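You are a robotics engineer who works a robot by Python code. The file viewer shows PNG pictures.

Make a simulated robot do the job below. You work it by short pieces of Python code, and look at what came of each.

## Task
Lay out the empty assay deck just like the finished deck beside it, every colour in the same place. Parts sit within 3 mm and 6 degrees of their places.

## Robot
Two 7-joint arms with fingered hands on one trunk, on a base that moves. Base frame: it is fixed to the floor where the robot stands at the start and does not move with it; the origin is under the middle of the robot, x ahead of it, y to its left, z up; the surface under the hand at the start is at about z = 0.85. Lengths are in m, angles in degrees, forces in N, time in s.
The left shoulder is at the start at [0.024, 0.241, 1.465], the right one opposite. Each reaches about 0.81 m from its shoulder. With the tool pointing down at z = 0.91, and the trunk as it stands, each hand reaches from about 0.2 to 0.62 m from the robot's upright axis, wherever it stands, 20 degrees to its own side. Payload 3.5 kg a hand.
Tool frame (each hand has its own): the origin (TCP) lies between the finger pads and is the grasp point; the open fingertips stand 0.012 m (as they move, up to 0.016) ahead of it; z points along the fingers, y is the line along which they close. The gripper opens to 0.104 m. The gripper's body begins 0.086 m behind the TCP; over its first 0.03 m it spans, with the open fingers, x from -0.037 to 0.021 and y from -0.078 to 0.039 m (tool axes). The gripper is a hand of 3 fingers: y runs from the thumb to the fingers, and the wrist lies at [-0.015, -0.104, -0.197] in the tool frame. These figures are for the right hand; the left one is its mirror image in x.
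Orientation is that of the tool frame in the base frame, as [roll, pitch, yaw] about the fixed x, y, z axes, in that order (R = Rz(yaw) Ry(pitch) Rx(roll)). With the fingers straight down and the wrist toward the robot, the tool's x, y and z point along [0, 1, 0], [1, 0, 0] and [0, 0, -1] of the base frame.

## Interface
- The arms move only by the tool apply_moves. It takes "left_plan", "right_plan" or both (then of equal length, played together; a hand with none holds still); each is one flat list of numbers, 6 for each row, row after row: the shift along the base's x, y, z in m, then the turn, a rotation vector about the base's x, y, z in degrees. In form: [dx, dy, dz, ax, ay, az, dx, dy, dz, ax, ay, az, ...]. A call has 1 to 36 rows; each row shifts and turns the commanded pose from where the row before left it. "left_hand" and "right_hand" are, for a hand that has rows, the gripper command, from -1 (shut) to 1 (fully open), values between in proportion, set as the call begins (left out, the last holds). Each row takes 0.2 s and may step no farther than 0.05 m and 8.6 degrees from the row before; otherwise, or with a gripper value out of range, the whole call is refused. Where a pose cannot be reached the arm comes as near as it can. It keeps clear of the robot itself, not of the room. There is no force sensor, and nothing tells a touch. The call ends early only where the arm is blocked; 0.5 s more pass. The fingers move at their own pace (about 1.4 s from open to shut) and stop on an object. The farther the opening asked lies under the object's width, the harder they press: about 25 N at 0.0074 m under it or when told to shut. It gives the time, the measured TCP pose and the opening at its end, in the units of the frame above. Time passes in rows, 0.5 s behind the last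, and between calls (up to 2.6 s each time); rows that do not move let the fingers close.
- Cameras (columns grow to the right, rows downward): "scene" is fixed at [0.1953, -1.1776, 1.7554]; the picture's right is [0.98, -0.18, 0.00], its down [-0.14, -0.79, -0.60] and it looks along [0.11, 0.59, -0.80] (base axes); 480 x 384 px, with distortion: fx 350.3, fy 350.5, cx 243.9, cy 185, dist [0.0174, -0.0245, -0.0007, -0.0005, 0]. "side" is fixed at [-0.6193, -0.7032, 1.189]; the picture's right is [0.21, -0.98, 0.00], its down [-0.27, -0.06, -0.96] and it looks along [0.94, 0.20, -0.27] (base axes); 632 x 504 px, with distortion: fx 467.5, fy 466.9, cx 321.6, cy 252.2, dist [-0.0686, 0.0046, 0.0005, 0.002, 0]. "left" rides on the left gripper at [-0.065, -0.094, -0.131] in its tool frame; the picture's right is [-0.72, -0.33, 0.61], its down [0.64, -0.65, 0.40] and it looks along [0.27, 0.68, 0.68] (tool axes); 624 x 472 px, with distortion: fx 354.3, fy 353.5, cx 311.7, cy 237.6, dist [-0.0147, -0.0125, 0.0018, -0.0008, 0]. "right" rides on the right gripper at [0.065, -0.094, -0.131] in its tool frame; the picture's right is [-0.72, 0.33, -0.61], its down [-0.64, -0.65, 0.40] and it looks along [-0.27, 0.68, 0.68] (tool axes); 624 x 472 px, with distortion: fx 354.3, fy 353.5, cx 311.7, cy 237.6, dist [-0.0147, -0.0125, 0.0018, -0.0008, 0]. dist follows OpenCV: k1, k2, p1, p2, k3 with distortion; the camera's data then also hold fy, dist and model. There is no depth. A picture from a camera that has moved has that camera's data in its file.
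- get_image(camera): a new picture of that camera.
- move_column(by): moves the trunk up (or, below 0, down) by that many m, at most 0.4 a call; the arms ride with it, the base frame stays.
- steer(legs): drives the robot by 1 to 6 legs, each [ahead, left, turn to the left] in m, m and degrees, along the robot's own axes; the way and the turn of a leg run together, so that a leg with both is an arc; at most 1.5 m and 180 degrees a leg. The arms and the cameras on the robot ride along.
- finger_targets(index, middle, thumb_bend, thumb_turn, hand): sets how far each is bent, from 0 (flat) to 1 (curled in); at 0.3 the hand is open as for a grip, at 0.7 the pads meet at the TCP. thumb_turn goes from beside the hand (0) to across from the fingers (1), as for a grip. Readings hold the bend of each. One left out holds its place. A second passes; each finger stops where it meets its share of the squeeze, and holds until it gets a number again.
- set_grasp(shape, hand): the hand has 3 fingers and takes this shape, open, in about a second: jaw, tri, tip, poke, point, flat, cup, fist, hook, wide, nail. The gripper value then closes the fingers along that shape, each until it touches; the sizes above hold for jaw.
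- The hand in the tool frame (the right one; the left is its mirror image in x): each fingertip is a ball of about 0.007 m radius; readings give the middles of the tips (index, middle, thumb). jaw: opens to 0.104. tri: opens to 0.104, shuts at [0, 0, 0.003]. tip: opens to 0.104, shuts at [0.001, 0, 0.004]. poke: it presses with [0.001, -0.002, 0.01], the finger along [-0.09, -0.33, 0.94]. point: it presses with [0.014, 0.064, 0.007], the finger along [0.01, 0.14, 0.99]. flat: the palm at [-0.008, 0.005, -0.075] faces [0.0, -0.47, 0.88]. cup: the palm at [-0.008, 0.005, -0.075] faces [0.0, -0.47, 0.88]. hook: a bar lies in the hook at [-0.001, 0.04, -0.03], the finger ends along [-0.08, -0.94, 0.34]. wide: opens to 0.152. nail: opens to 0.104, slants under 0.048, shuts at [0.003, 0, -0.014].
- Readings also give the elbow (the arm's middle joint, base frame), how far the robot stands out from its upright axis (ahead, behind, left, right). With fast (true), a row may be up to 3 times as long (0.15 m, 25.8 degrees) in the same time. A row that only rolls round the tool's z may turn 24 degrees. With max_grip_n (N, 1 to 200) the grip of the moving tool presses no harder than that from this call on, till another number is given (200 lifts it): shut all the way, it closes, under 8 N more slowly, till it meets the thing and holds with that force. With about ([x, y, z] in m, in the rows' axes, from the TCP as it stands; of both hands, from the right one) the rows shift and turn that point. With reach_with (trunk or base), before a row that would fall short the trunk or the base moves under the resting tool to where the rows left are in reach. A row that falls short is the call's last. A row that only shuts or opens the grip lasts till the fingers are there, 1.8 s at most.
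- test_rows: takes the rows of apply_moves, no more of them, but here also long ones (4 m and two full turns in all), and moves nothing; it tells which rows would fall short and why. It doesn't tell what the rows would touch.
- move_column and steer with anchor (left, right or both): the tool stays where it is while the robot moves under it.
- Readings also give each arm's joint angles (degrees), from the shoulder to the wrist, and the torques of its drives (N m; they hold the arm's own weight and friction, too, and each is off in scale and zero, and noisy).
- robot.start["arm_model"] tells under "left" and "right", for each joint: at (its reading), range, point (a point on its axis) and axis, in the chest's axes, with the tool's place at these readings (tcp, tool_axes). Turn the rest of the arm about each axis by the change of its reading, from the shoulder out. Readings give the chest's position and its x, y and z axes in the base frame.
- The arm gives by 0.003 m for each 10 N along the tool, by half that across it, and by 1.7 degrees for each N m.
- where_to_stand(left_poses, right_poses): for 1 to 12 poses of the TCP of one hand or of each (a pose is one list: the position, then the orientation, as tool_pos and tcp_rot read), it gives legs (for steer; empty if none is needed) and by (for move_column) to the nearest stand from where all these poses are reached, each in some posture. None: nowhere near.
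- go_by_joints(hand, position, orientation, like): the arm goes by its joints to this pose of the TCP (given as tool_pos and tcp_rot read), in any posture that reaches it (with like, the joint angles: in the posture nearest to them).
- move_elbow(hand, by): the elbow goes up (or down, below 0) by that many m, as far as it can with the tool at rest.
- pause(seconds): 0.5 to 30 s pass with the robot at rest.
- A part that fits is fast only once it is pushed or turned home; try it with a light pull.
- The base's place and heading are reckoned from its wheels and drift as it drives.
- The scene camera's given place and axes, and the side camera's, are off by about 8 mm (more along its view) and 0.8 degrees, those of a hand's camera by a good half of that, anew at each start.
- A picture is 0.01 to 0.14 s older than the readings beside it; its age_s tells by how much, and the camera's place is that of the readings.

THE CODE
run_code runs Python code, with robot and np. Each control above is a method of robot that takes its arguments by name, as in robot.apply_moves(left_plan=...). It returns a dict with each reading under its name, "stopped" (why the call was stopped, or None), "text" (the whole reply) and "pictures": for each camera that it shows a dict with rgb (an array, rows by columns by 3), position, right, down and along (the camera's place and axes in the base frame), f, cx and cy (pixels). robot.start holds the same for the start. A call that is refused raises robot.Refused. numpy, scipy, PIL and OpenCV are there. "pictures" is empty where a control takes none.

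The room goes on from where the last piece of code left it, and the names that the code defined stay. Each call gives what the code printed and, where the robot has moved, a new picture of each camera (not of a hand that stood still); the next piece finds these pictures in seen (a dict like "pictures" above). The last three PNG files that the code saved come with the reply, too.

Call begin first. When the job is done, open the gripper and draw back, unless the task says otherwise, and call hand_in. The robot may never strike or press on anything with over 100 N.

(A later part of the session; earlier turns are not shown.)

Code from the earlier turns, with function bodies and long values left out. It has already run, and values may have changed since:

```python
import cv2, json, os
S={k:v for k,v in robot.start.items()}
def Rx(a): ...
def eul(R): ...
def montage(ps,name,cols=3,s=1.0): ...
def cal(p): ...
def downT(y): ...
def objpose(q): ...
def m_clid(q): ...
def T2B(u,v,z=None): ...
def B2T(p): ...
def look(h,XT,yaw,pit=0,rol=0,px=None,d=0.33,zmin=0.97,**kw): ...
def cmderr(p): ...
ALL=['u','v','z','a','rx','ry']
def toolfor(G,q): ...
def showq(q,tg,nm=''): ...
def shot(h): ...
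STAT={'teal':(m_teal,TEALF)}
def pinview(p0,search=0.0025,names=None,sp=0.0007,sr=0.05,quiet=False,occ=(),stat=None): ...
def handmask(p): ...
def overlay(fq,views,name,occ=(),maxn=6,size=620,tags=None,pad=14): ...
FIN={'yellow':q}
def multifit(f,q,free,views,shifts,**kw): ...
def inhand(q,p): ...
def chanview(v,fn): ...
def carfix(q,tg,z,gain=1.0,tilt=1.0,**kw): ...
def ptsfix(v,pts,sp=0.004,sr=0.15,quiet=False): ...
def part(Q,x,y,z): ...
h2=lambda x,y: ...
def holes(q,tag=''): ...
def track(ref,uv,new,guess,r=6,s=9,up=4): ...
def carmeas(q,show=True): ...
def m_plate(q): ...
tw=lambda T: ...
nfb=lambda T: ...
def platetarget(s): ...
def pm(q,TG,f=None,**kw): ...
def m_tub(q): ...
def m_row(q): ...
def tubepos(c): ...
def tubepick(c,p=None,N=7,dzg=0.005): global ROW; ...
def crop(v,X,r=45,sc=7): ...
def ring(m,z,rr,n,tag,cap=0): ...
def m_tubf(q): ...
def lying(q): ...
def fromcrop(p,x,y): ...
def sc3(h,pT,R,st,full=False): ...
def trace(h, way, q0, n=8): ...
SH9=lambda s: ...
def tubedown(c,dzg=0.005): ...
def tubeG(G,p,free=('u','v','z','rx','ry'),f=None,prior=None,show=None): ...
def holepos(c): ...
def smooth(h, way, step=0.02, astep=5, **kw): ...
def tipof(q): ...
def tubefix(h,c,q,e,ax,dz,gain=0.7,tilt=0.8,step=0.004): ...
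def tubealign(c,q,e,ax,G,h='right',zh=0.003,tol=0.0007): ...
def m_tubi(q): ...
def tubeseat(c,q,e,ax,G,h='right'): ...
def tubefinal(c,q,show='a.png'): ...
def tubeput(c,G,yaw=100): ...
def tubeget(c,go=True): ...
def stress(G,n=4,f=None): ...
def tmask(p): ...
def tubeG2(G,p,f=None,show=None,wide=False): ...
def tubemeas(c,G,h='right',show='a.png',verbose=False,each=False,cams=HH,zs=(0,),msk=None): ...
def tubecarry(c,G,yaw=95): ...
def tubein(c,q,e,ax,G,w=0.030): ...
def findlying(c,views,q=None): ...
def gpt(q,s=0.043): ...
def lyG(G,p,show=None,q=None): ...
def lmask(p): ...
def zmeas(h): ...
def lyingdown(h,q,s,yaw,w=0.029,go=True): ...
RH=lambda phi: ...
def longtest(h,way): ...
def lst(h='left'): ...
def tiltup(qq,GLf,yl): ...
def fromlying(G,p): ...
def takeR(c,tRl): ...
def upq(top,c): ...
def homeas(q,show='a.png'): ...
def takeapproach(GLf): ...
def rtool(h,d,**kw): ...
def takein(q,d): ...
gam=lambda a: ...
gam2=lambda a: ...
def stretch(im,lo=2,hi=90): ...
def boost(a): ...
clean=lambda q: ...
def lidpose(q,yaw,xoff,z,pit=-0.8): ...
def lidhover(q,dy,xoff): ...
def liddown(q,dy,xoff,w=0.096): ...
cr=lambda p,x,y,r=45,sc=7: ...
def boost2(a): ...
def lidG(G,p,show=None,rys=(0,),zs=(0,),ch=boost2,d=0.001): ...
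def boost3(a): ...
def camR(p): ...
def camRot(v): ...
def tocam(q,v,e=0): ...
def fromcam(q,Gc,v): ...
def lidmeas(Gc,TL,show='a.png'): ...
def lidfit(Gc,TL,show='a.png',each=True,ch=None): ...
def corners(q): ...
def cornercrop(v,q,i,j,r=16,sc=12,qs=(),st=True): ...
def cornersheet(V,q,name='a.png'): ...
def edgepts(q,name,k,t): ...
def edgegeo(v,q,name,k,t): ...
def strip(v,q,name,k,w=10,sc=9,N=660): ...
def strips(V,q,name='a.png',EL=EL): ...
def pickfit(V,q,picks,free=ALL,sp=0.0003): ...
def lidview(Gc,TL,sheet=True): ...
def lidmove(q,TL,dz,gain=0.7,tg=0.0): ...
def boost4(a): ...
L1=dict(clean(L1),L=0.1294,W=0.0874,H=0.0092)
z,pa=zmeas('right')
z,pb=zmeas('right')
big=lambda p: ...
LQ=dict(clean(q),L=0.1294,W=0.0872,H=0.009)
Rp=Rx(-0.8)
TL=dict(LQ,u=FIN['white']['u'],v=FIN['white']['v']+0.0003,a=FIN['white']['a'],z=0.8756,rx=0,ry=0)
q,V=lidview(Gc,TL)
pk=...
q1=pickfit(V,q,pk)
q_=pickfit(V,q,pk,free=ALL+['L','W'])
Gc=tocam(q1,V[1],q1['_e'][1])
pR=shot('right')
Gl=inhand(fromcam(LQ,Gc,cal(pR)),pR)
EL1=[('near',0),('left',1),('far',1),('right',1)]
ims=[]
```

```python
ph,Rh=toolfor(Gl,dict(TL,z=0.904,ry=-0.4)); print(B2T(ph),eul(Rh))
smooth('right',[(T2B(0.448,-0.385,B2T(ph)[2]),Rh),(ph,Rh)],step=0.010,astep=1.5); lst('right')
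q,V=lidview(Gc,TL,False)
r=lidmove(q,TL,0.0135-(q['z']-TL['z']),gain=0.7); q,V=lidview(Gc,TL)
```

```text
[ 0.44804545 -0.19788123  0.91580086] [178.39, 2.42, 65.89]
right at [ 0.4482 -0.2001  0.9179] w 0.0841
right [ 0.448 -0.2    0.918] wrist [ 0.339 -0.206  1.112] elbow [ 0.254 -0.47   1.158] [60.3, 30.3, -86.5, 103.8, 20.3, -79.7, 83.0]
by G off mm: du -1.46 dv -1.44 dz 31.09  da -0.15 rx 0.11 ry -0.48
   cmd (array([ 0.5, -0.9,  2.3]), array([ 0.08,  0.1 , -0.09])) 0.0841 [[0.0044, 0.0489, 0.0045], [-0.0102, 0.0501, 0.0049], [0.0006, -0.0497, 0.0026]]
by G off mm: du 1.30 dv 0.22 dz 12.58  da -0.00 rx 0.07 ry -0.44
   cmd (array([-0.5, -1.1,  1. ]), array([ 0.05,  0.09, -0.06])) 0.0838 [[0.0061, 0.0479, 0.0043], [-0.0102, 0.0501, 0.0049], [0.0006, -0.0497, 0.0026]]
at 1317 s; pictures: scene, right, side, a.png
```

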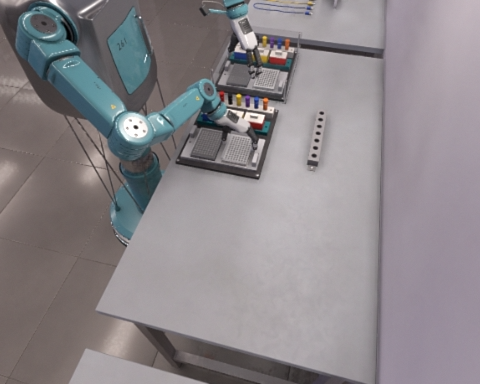

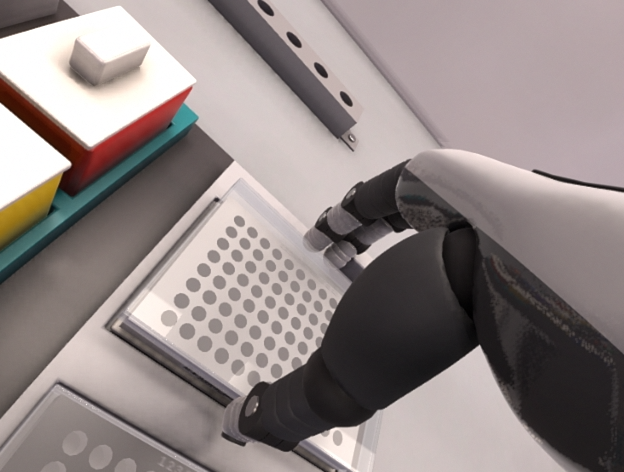

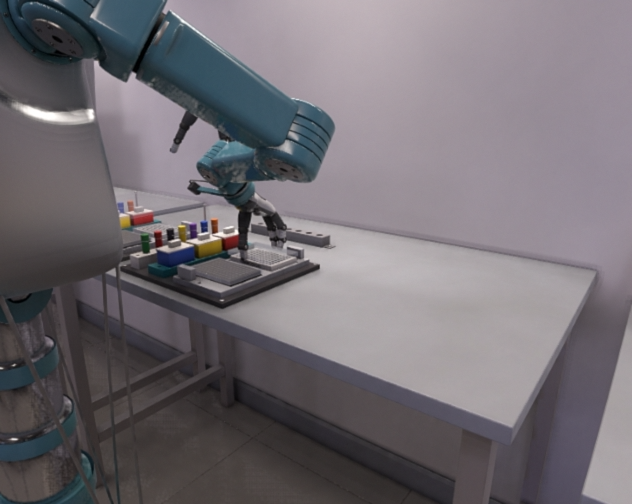

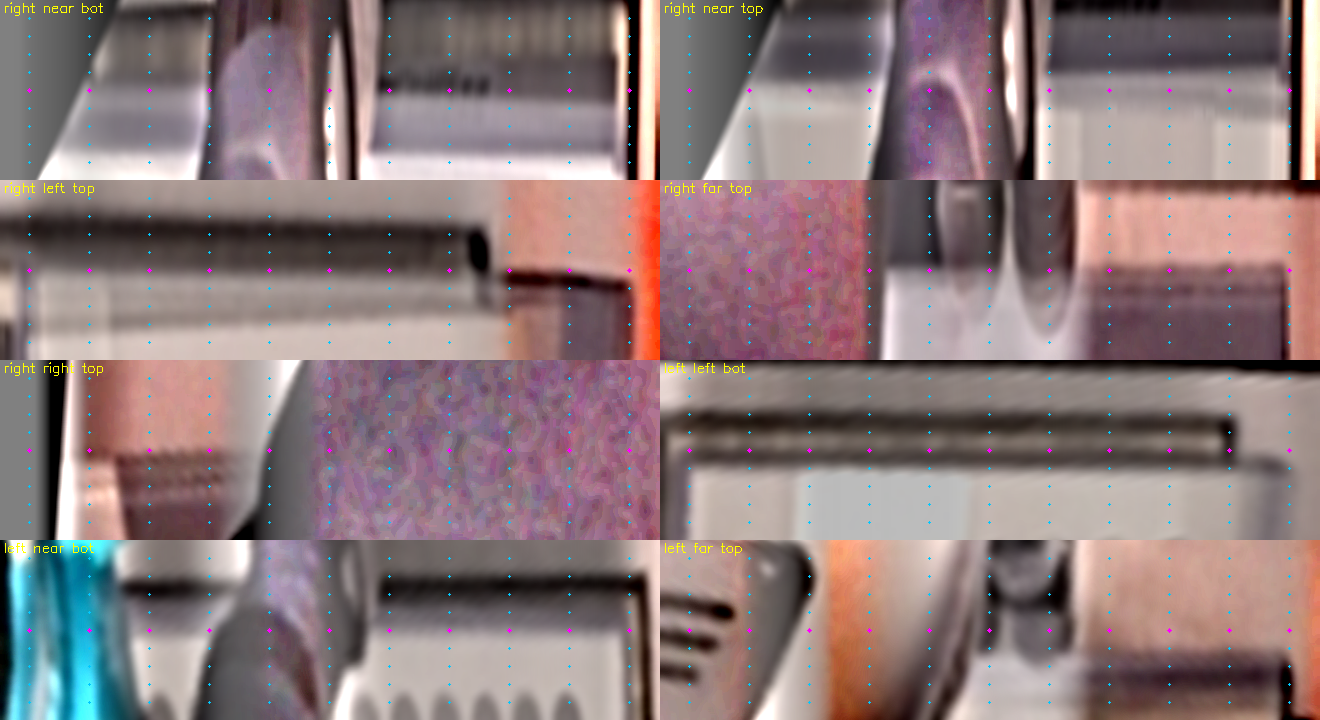

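```python
pL,pR=shot('left'),shot('right'); V=[pinview(p) for p in(pL,pR)]
WQ=clean(STAT['white'][1]); print({k:round(WQ[k],4) for k in ALL})
for v in V:
    qq=multifit(m_plate,WQ,['u','v','z','a'],[v],SH9(0.0015),ws=(2.5,1.5,1.5),tags=tw,sp=0.00005,prior=dict(z=0.002)); showq(qq,WQ,v['cam']+' n%d %.2f'%(qq['_n'],qq['_in']))
q=fromcam(LQ,Gc,V[1]); showq(q,TL)
overlay([(m_plate,WQ),(m_clid,q)],V,'b.png',size=760); strips(V,q)
```

```text
pin left [ 0.45 -0.91 -1.1   0.02  0.03 -0.02]  edges 219 0.11
pin right [ 0.32 -0.46 -0.23 -0.02  0.03  0.05]  edges 95 0.33
{'u': np.float64(0.4479), 'v': np.float64(-0.2038), 'z': 0.869, 'a': np.float64(90.0559), 'rx': 0, 'ry': 0}
left n82 0.94 off mm: du 0.18 dv -0.05 dz -0.27  da 0.09 rx 0.00 ry 0.00
right n94 0.98 off mm: du 2.51 dv 0.16 dz 1.14  da 0.12 rx 0.00 ry 0.00
 off mm: du 1.41 dv 0.22 dz 12.49  da -0.01 rx 0.08 ry -0.46
at 1317 s; pictures: b.png, a.png
```

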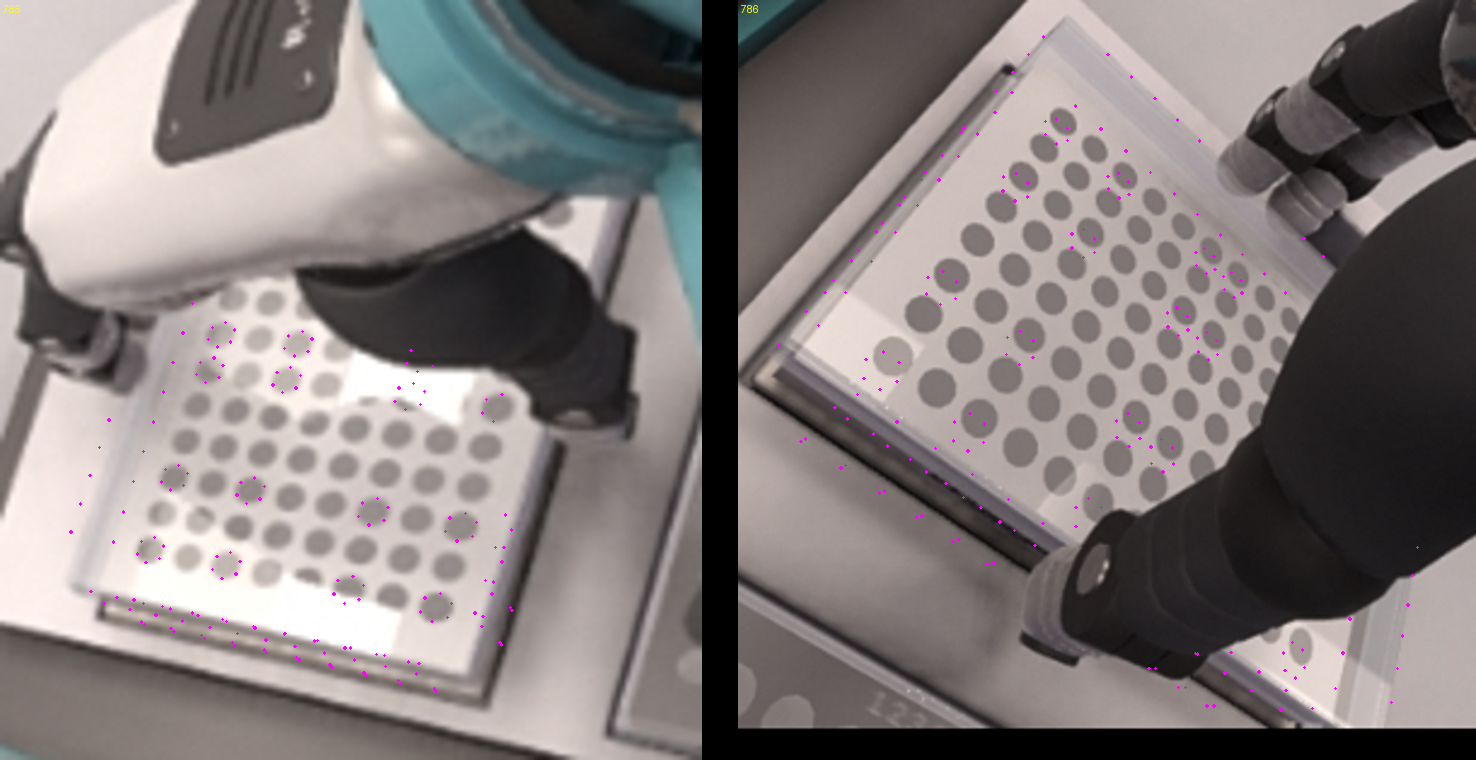

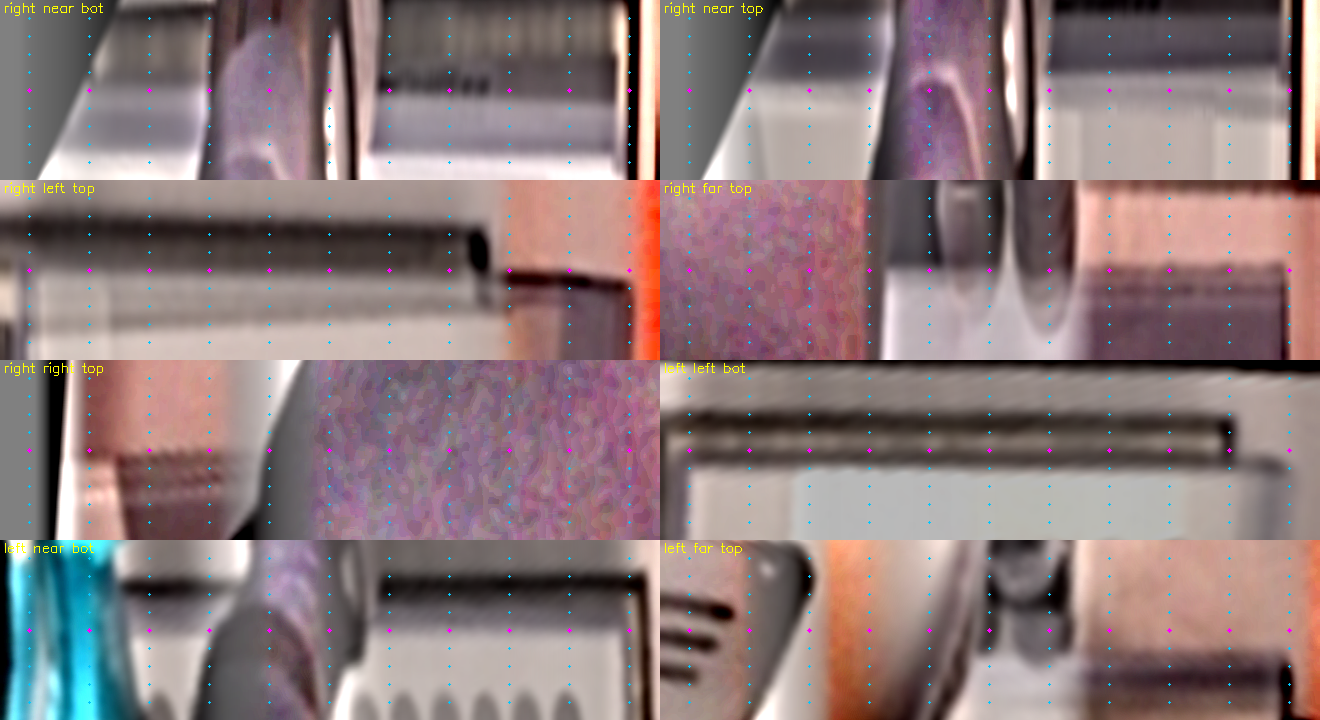

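```python
def pinplate(p,W=WQ):
    v=dict(cal(p),fixed=True,mask=handmask(p))
    qq=multifit(m_plate,W,['u','v','z','a'],[v],[dict(u=a,v=b) for a in(-0.003,-0.0015,0,0.0015,0.003) for b in(-0.0015,0,0.0015)],ws=(2.5,1.5,1.5),tags=tw,sp=0.00005,prior=dict(z=0.0015,a=0.3))
    t1,R1=objpose(qq); t0,R0=objpose(W); dR=R0*R1.inv()
    v['position']=t0+dR.apply(v['position']-t1)
    for k in('right','down','along'): v[k]=dR.apply(v[k])
    print('  pin',p['cam'],np.round([(qq[k]-W[k])*1000 for k in 'uvz'],1),round(qq['a']-W['a'],2),qq['_n'],round(qq['_in'],2)); return v
def lidview2(Gc,TL,sheet=True):
    pL,pR=shot('left'),shot('right'); V=[pinplate(p) for p in(pL,pR)]
    q0=fromcam(LQ,Gc,V[1]); showq(q0,TL,'by G'); print('   cmd',cmderr(pR),S['right_grip_width'],S['right_fingertips'])
    if sheet: strips(V,q0)
    return q0,V
q,V=lidview2(Gc,TL,False)
r=lidmove(q,TL,-0.0005,gain=0.7); q,V=lidview2(Gc,TL)
```

```text
pin left [ 1.1  1.1 -0.9] 0.08 83 0.92
  pin right [2.3 0.1 0.6] 0.16 94 0.98
by G off mm: du -1.07 dv 0.06 dz 11.34  da -0.11 rx 0.09 ry -0.45
   cmd (array([-0.5, -1.1,  1. ]), array([ 0.05,  0.09, -0.06])) 0.0838 [[0.0061, 0.0479, 0.0043], [-0.0102, 0.0501, 0.0049], [0.0006, -0.0497, 0.0026]]
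  pin left [ 1.   1.1 -0.6] 0.11 78 0.97
  pin right [0.9 0.6 0.4] 0.12 94 0.99
by G off mm: du -0.10 dv 0.46 dz 11.22  da -0.09 rx 0.09 ry -0.53
   cmd (array([-0.9,  0.2,  1.5]), array([ 0.13,  0.09, -0.15])) 0.0838 [[0.0061, 0.0479, 0.0043], [-0.0102, 0.0501, 0.0049], [0.0006, -0.0497, 0.0026]]
at 1317 s; pictures: scene, side, a.png
```

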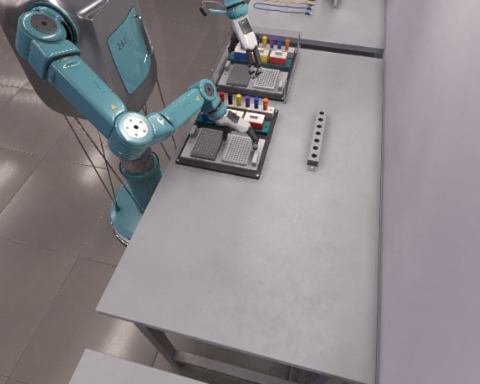

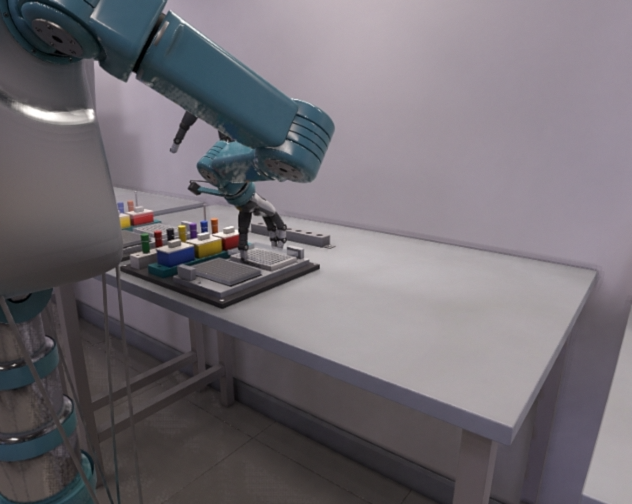

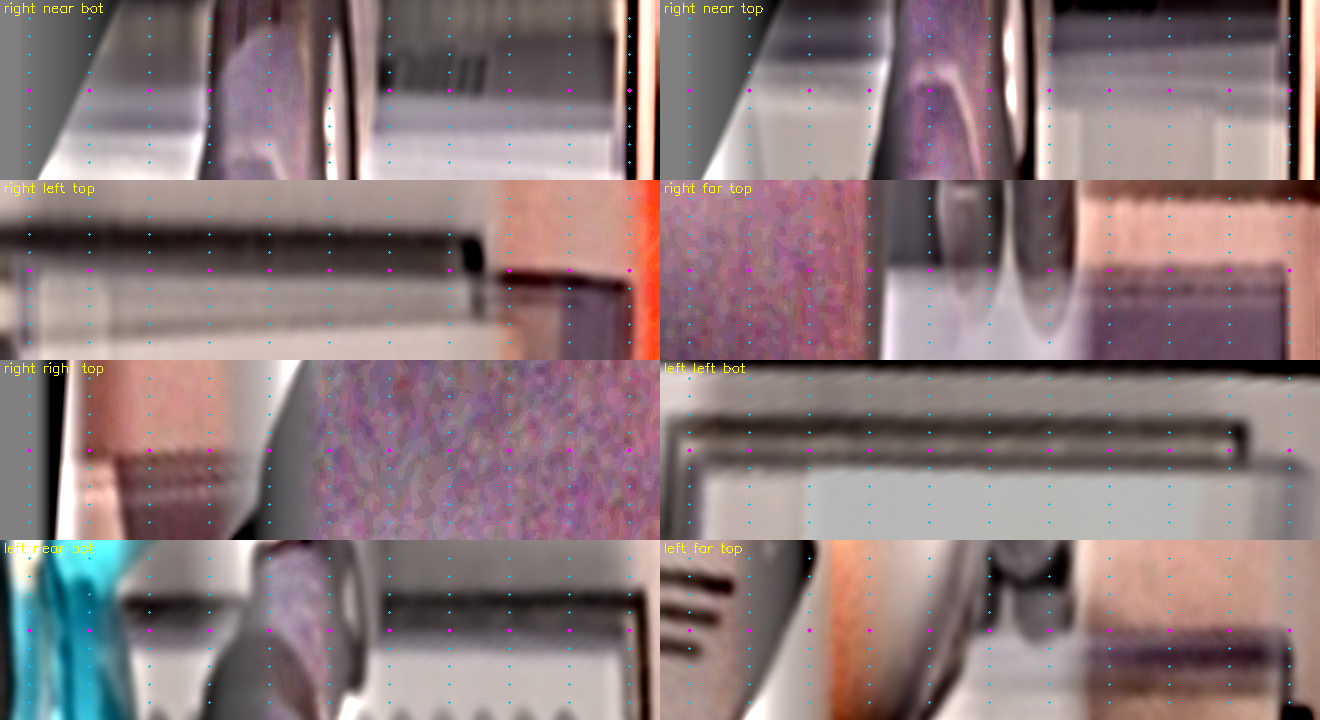

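```python
TL2=dict(TL,v=TL['v']+0.0002)
r=lidmove(q,TL2,-0.003,gain=0.4); q,V=lidview2(Gc,TL,False)
assert abs(q['u']-TL['u'])<0.0009 and abs(q['v']-TL2['v'])<0.001
r=lidmove(q,TL2,-0.003,gain=0.4); q,V=lidview2(Gc,TL)
```

```text
pin left [ 1.   1.1 -0.8] 0.08 82 0.98
  pin right [1.  0.8 0.5] 0.12 94 0.97
by G off mm: du 0.26 dv -0.26 dz 7.82  da -0.02 rx 0.06 ry -0.57
   cmd (array([-0.8, -0.6,  0.5]), array([ 0.17,  0.06, -0.13])) 0.0838 [[0.0061, 0.0479, 0.0043], [-0.0102, 0.0501, 0.0049], [0.0006, -0.0497, 0.0026]]
  pin left [ 1.   1.1 -0.8] 0.07 73 0.97
  pin right [1.5 0.4 0.7] 0.09 93 0.97
by G off mm: du 0.09 dv 0.60 dz 5.02  da -0.09 rx 0.11 ry -0.44
   cmd (array([-0.3,  0.3,  0.9]), array([ 0.04,  0.11, -0.23])) 0.0838 [[0.0061, 0.0479, 0.0043], [-0.0102, 0.0501, 0.0049], [0.0006, -0.0497, 0.0026]]
at 1319 s; pictures: scene, right, side, a.png
```

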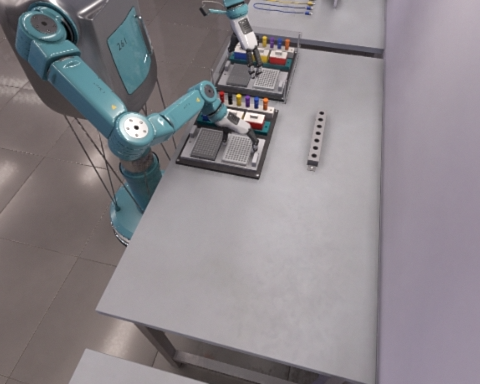

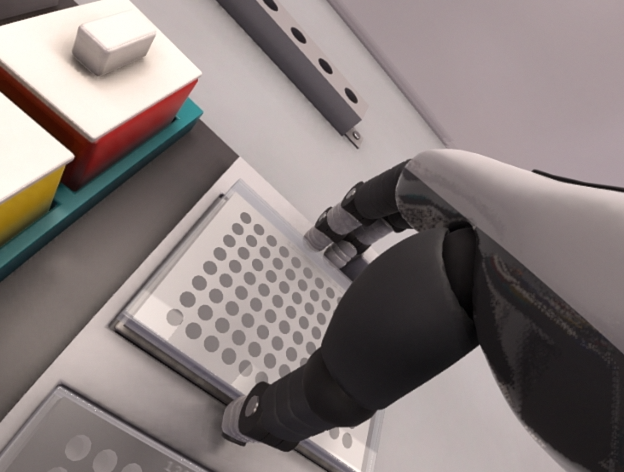

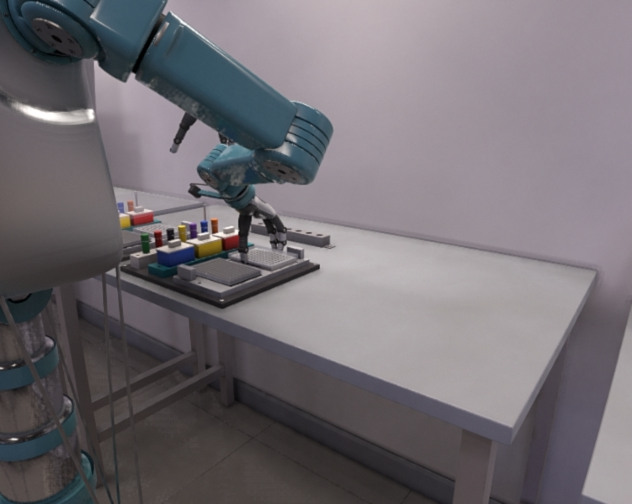

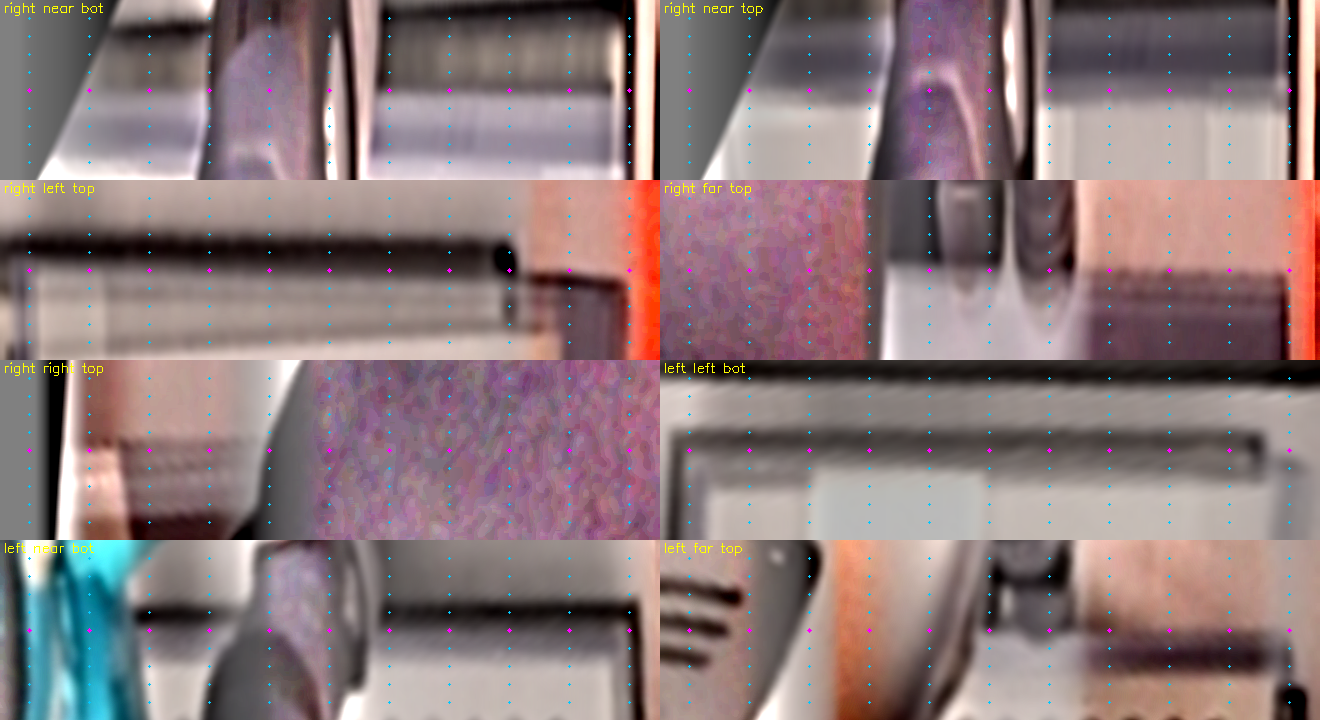

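```python
r=lidmove(q,TL,-0.002,gain=0.5); q,V=lidview2(Gc,TL)
```

```text
pin left [ 0.6  1.7 -0.7] -0.54 76 1.0
  pin right [0.6 0.8 0.3] -0.45 94 1.0
by G off mm: du -0.13 dv -1.00 dz 2.64  da 0.55 rx 0.07 ry -0.50
   cmd (array([-1. , -1.2,  1.1]), array([ 0.1 ,  0.07, -0.17])) 0.0832 [[0.006, 0.0491, 0.0042], [-0.0116, 0.0494, 0.0042], [0.0006, -0.0501, 0.0032]]
at 1320 s; pictures: scene, side, a.png
```

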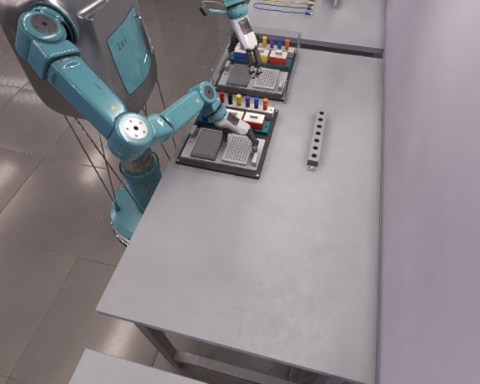

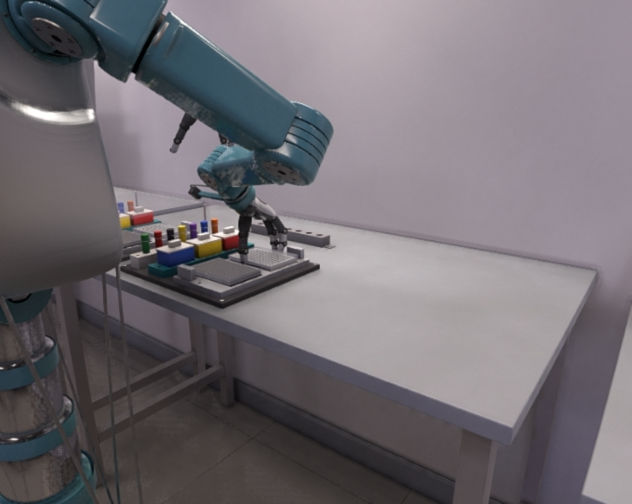

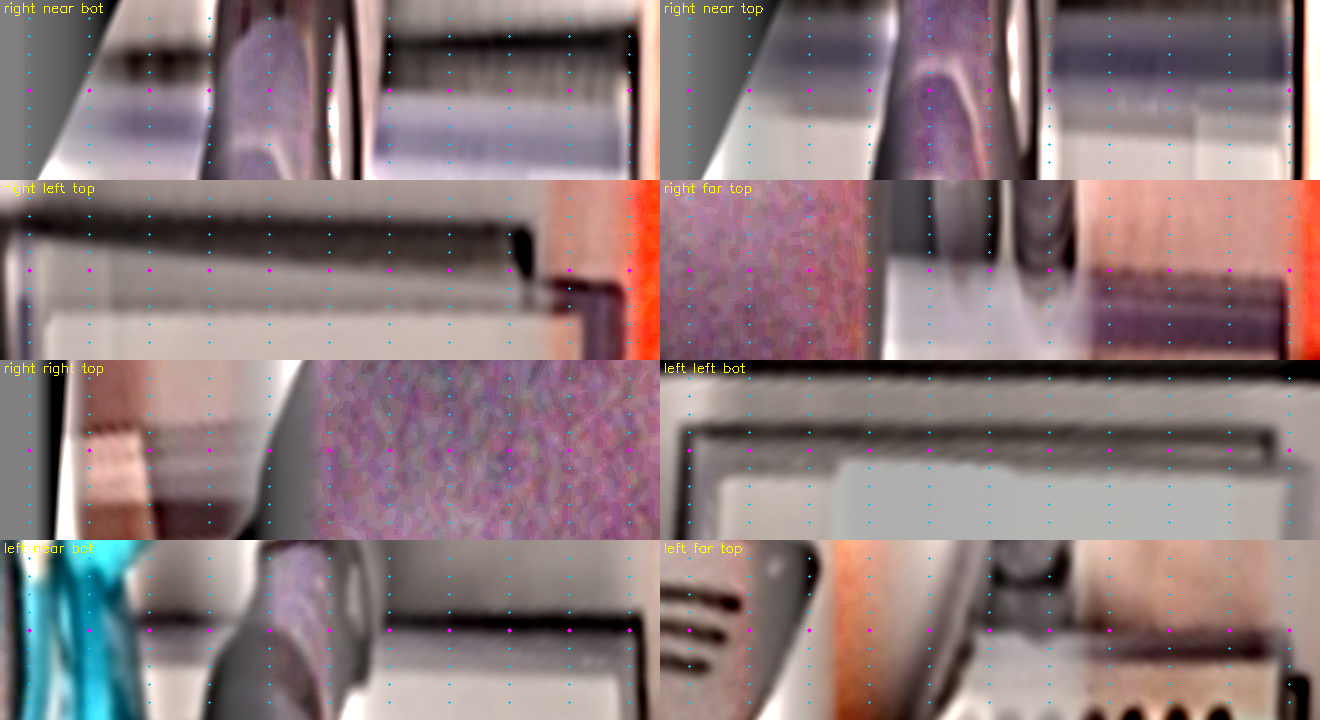

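```python
pk=[(1,'near',0,[(0.2,0.7),(0.62,-0.4),(0.95,-1.7)]),(1,'left',1,[(0.05,4.4),(0.3,2.2),(0.6,0.2),(0.9,-1.2)]),(1,'far',1,[(0.38,1.7),(0.7,0.3),(0.95,-0.6)]),(1,'right',1,[(0.12,2.2),(0.3,2.8)]),
    (0,'left',0,[(0.1,1.4),(0.9,-0.5)]),(0,'near',0,[(0.65,0.2),(0.9,0.2)]),(0,'far',1,[(0.8,0.5)])]
q1=pickfit(V,q,pk); showq(q1,TL)
C=corners(q1); print({k:np.round(B2T(v)-[TL['u'],TL['v'],0],4).tolist() for k,v in C.items() if k[2]==0})
im=[cv2.resize(np.ascontiguousarray(V[1]['rgb'][150:472,80:410]),None,fx=2.6,fy=2.6,interpolation=cv2.INTER_CUBIC),crop(V[0],T2B(TL['u'],TL['v'],0.88),r=84,sc=5)]
montage(im,'b.png',cols=2)
```

```text
res [[0.1, -0.0, 0.1], [-0.2, 0.0, 0.2, 0.1], [-0.1, 0.1, 0.0], [-0.1, 0.2], [0.0, -0.0], [-0.0, -0.6], [-0.5]] sd [0.26 0.25 0.35 0.1  0.26 0.25] e [[0.3, -0.1, -0.0], [-0.3, 0.1, 0.0]]
 off mm: du -0.13 dv -1.15 dz 2.63  da -0.93 rx -1.03 ry 2.22
{(-1, -1, 0): [0.0425, -0.0664, 0.8815], (-1, 1, 0): [-0.0447, -0.0651, 0.88], (1, -1, 0): [0.0445, 0.0629, 0.8765], (1, 1, 0): [-0.0427, 0.0641, 0.8749]}
at 1320 s; pictures: b.png
```

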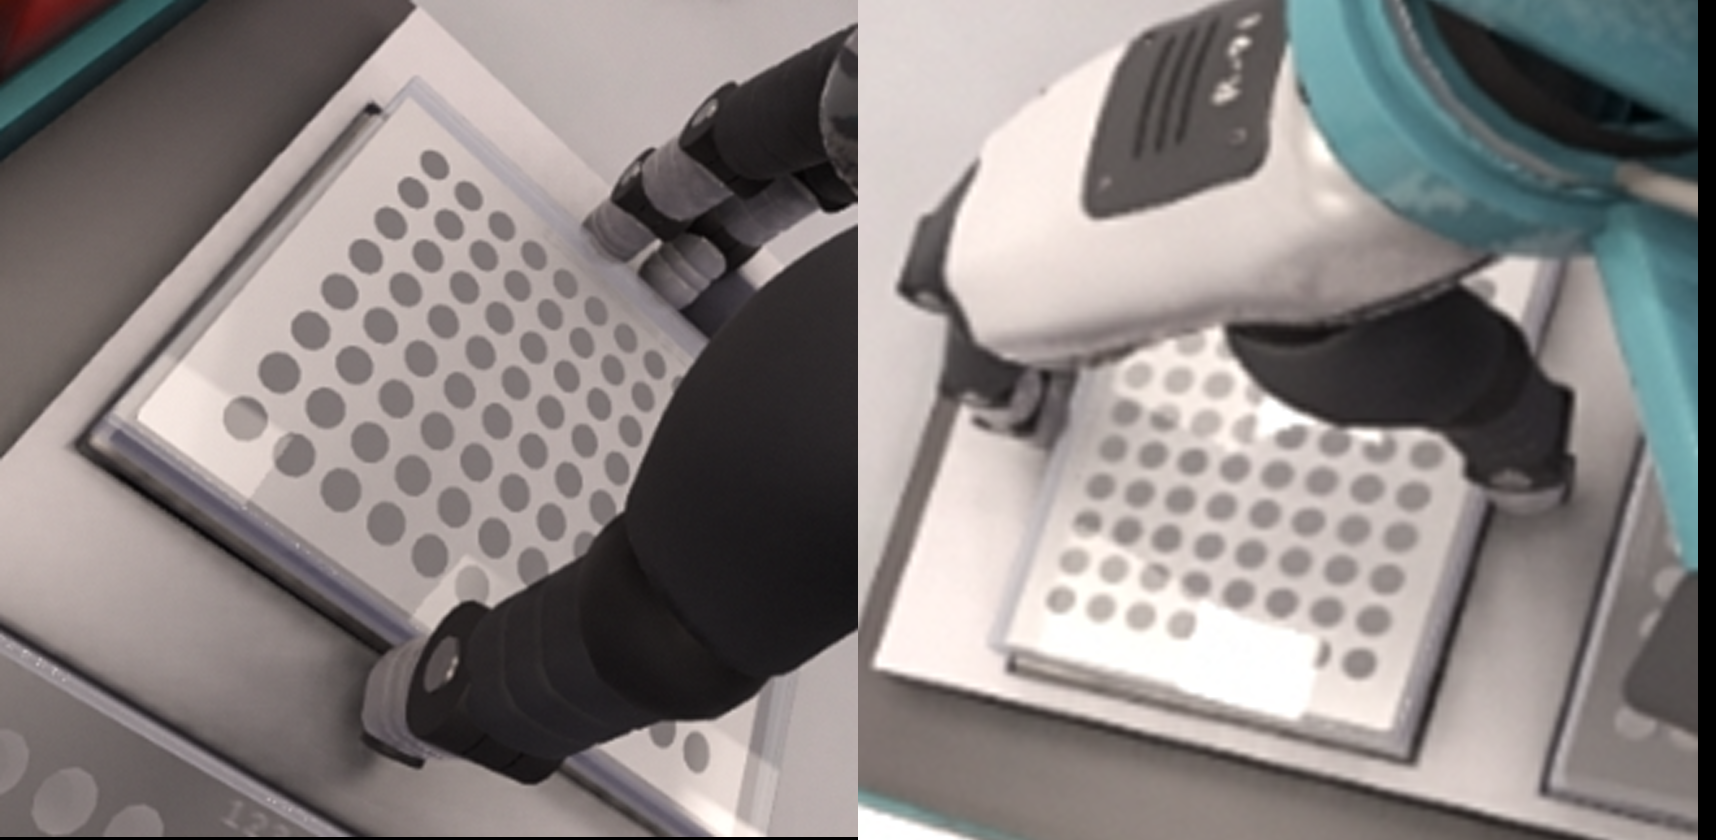

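```python
Gc1=tocam(q1,V[1],q1['_e'][1])
r=lidmove(dict(q1),dict(TL,u=TL['u']+0.0002,v=TL['v']+0.0003),0.001,gain=0.8)
q,V=lidview2(Gc1,TL)
im=[cv2.resize(np.ascontiguousarray(V[1]['rgb'][195:285,290:380]),None,fx=8,fy=8,interpolation=cv2.INTER_CUBIC),crop(V[0],T2B(0.50,-0.215,0.89),r=36,sc=10)]
montage([(255*(i/255.)**0.7).astype(np.uint8) for i in im],'b.png',cols=2)
```

```text
pin left [ 0.5  1.8 -0.5] -0.53 75 1.0
  pin right [1.1 0.7 0.6] -0.45 94 0.98
by G off mm: du 0.27 dv 0.08 dz 3.65  da -0.00 rx -1.02 ry 2.28
   cmd (array([-1. , -1.1,  0.8]), array([0.04, 0.08, 0.01])) 0.0835 [[0.006, 0.0491, 0.0042], [-0.0096, 0.0495, 0.0036], [0.0005, -0.0502, 0.0034]]
at 1321 s; pictures: scene, side, a.png, b.png
```

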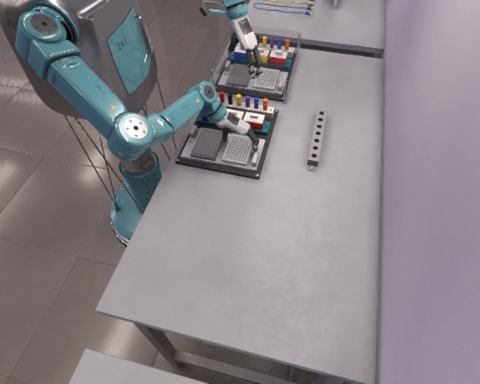

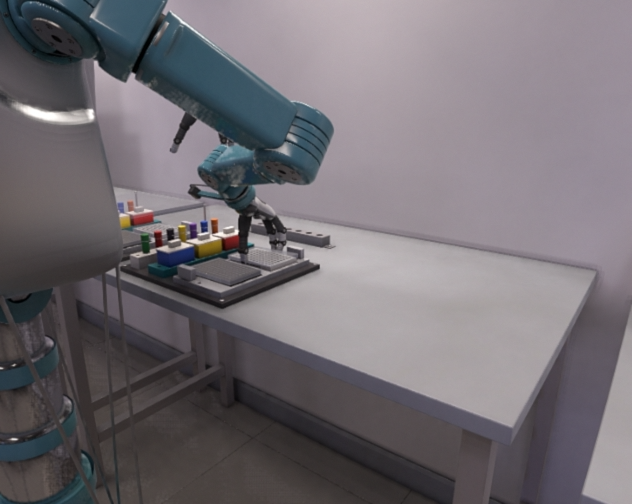

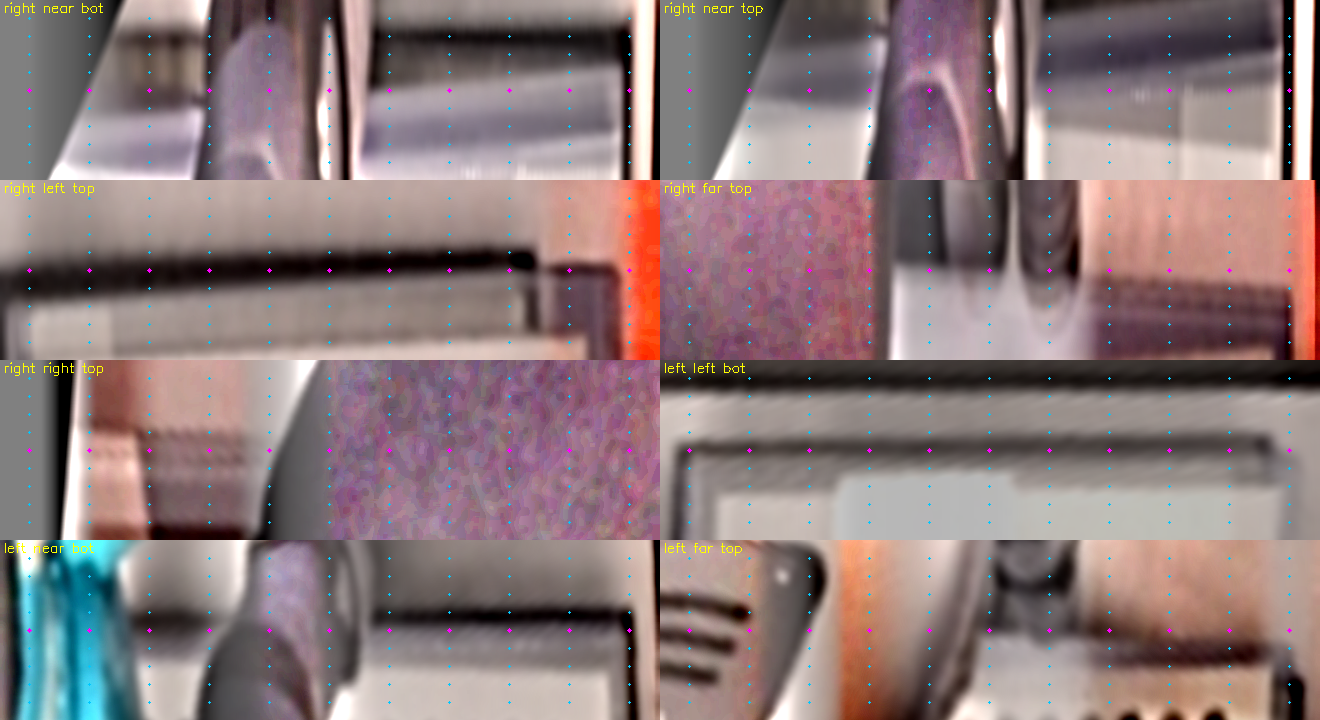

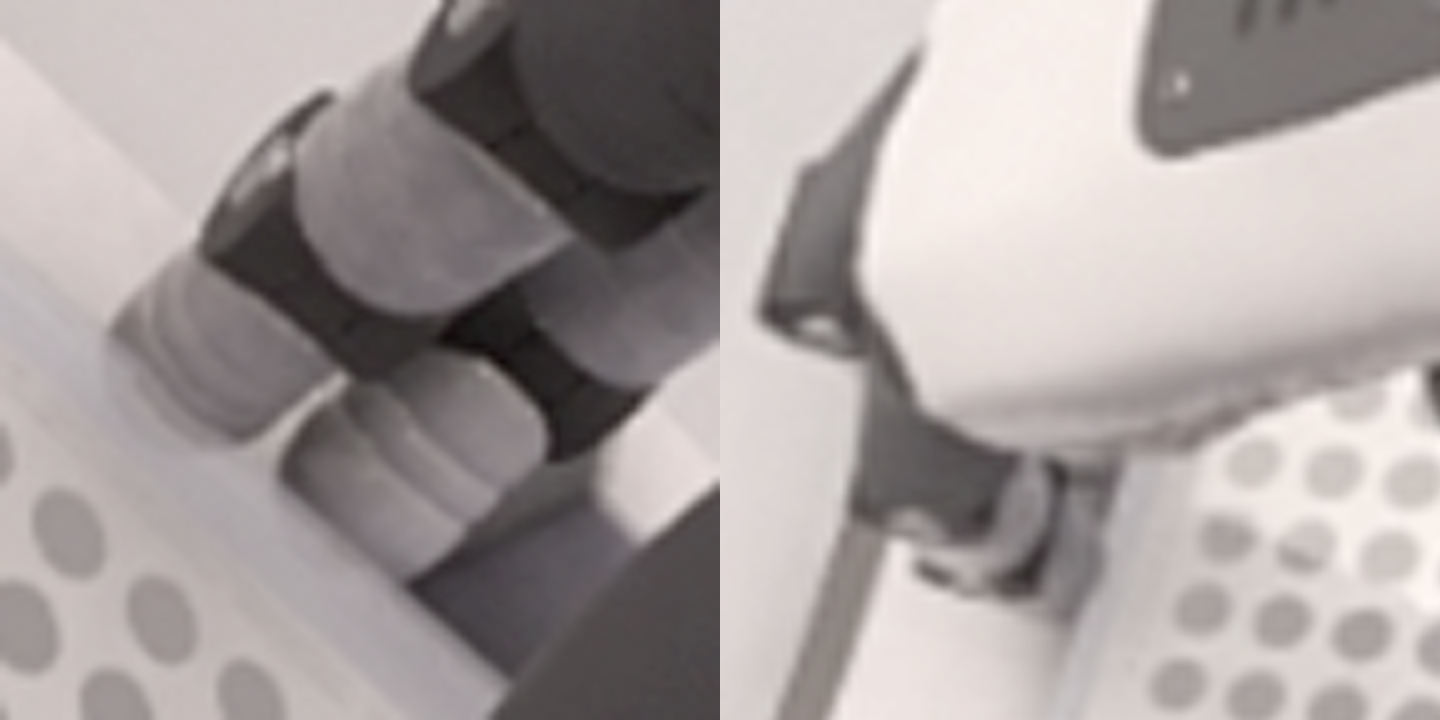

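```python
pk=[(1,'near',0,[(0.18,-2.5),(0.62,0.1),(0.95,2.8)]),(1,'left',1,[(0.05,-2.9),(0.3,-1.8),(0.6,-0.6),(0.9,0.4)]),(1,'far',1,[(0.38,0.8),(0.7,-0.7),(0.95,-2.0)]),(1,'right',1,[(0.12,2.4),(0.3,1.9)]),
    (0,'left',0,[(0.1,0.0),(0.9,0.4)]),(0,'near',0,[(0.65,0.7),(0.9,1.2)]),(0,'far',1,[(0.72,0.2),(0.95,-1.0)])]
q1=pickfit(V,q,pk); showq(q1,TL)
C=corners(q1); print({k:np.round(B2T(v)-[TL['u'],TL['v'],0],4).tolist() for k,v in C.items() if k[2]==0})
im=[cv2.resize(np.ascontiguousarray(V[1]['rgb'][150:472,80:410]),None,fx=2.6,fy=2.6,interpolation=cv2.INTER_CUBIC),crop(V[0],T2B(TL['u'],TL['v'],0.88),r=84,sc=5)]
montage(im,'b.png',cols=2)
```

```text
res [[-0.0, 0.2, -0.0], [0.0, 0.1, 0.0, -0.1], [0.1, 0.0, 0.0], [-0.0, 0.0], [-0.4, 0.2], [-0.4, -0.2], [-0.6, 0.0]] sd [0.26 0.25 0.35 0.09 0.26 0.25] e [[0.0, -0.3, -0.1], [-0.0, 0.3, 0.1]]
 off mm: du 0.48 dv -0.18 dz 3.55  da 0.88 rx -1.21 ry 3.10
{(-1, -1, 0): [0.0451, -0.064, 0.8836], (-1, 1, 0): [-0.0421, -0.0655, 0.8817], (1, -1, 0): [0.043, 0.0652, 0.8766], (1, 1, 0): [-0.0441, 0.0637, 0.8747]}
at 1321 s; pictures: b.png
```

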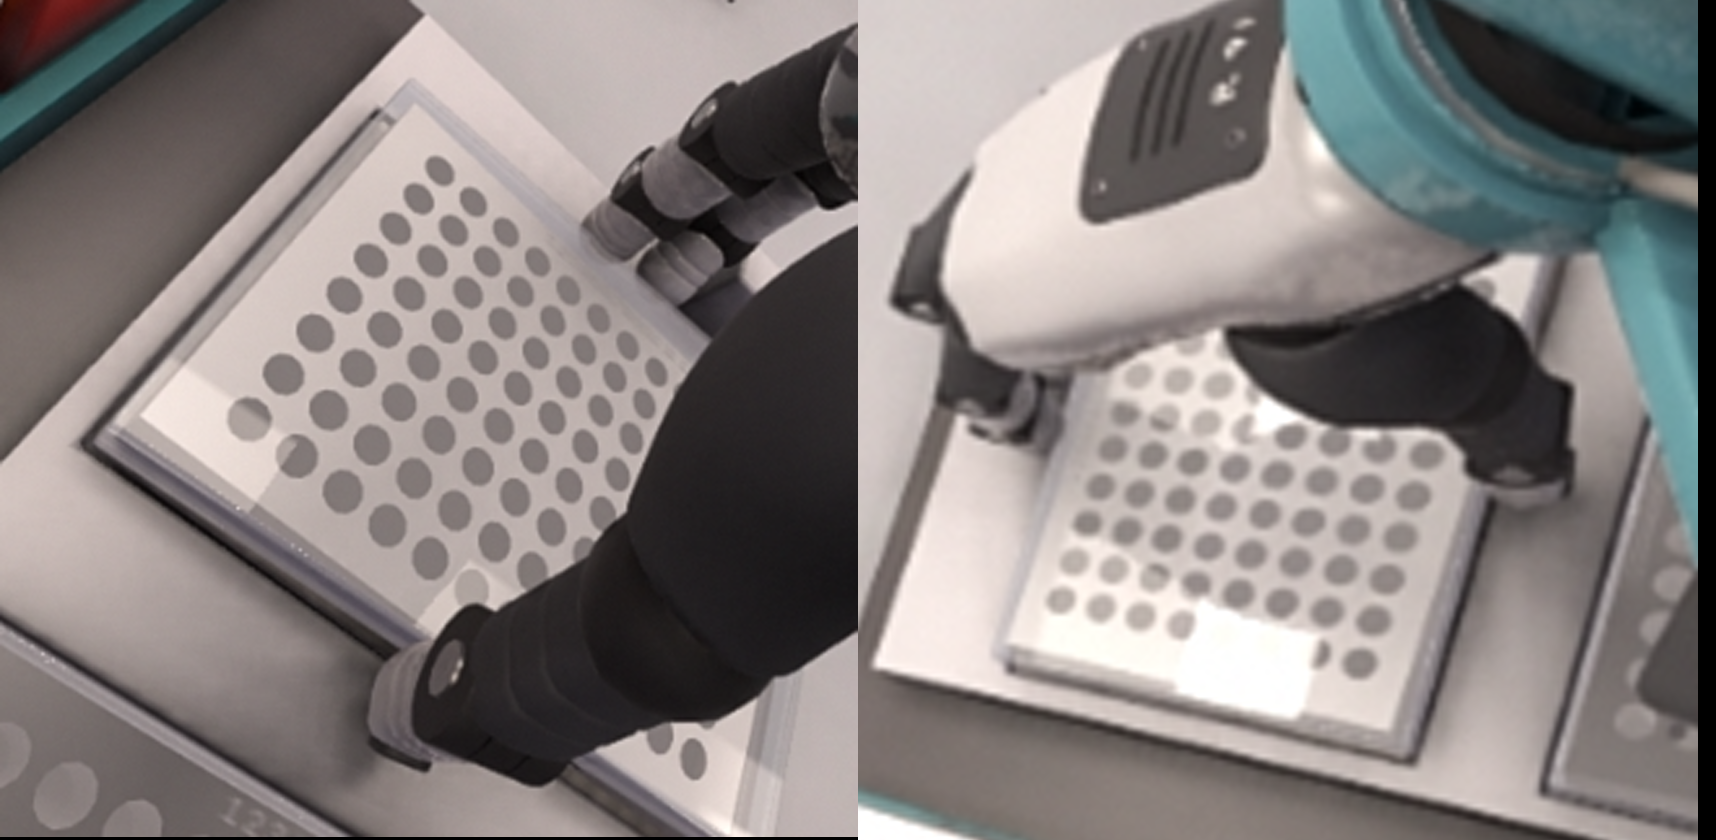

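```python
Gc1=tocam(q1,V[1],q1['_e'][1])
r=lidmove(dict(q1),dict(TL,v=TL['v']+0.0001),0.0,gain=0.6)
r=lidmove(dict(q1),dict(TL),-0.0016,gain=0.0)
q,V=lidview2(Gc1,TL)
```

```text
pin left [ 0.5  1.9 -0.7] -0.38 77 0.99
  pin right [0.4 2.3 0.1] -0.38 93 1.0
by G off mm: du 0.59 dv -0.07 dz 1.77  da 0.33 rx -1.28 ry 3.07
   cmd (array([-1.3,  0.1,  0.5]), array([0.08, 0.  , 0.06])) 0.0835 [[0.006, 0.0491, 0.0042], [-0.0096, 0.0495, 0.0036], [0.0005, -0.0502, 0.0034]]
at 1322 s; pictures: scene, side, a.png
```

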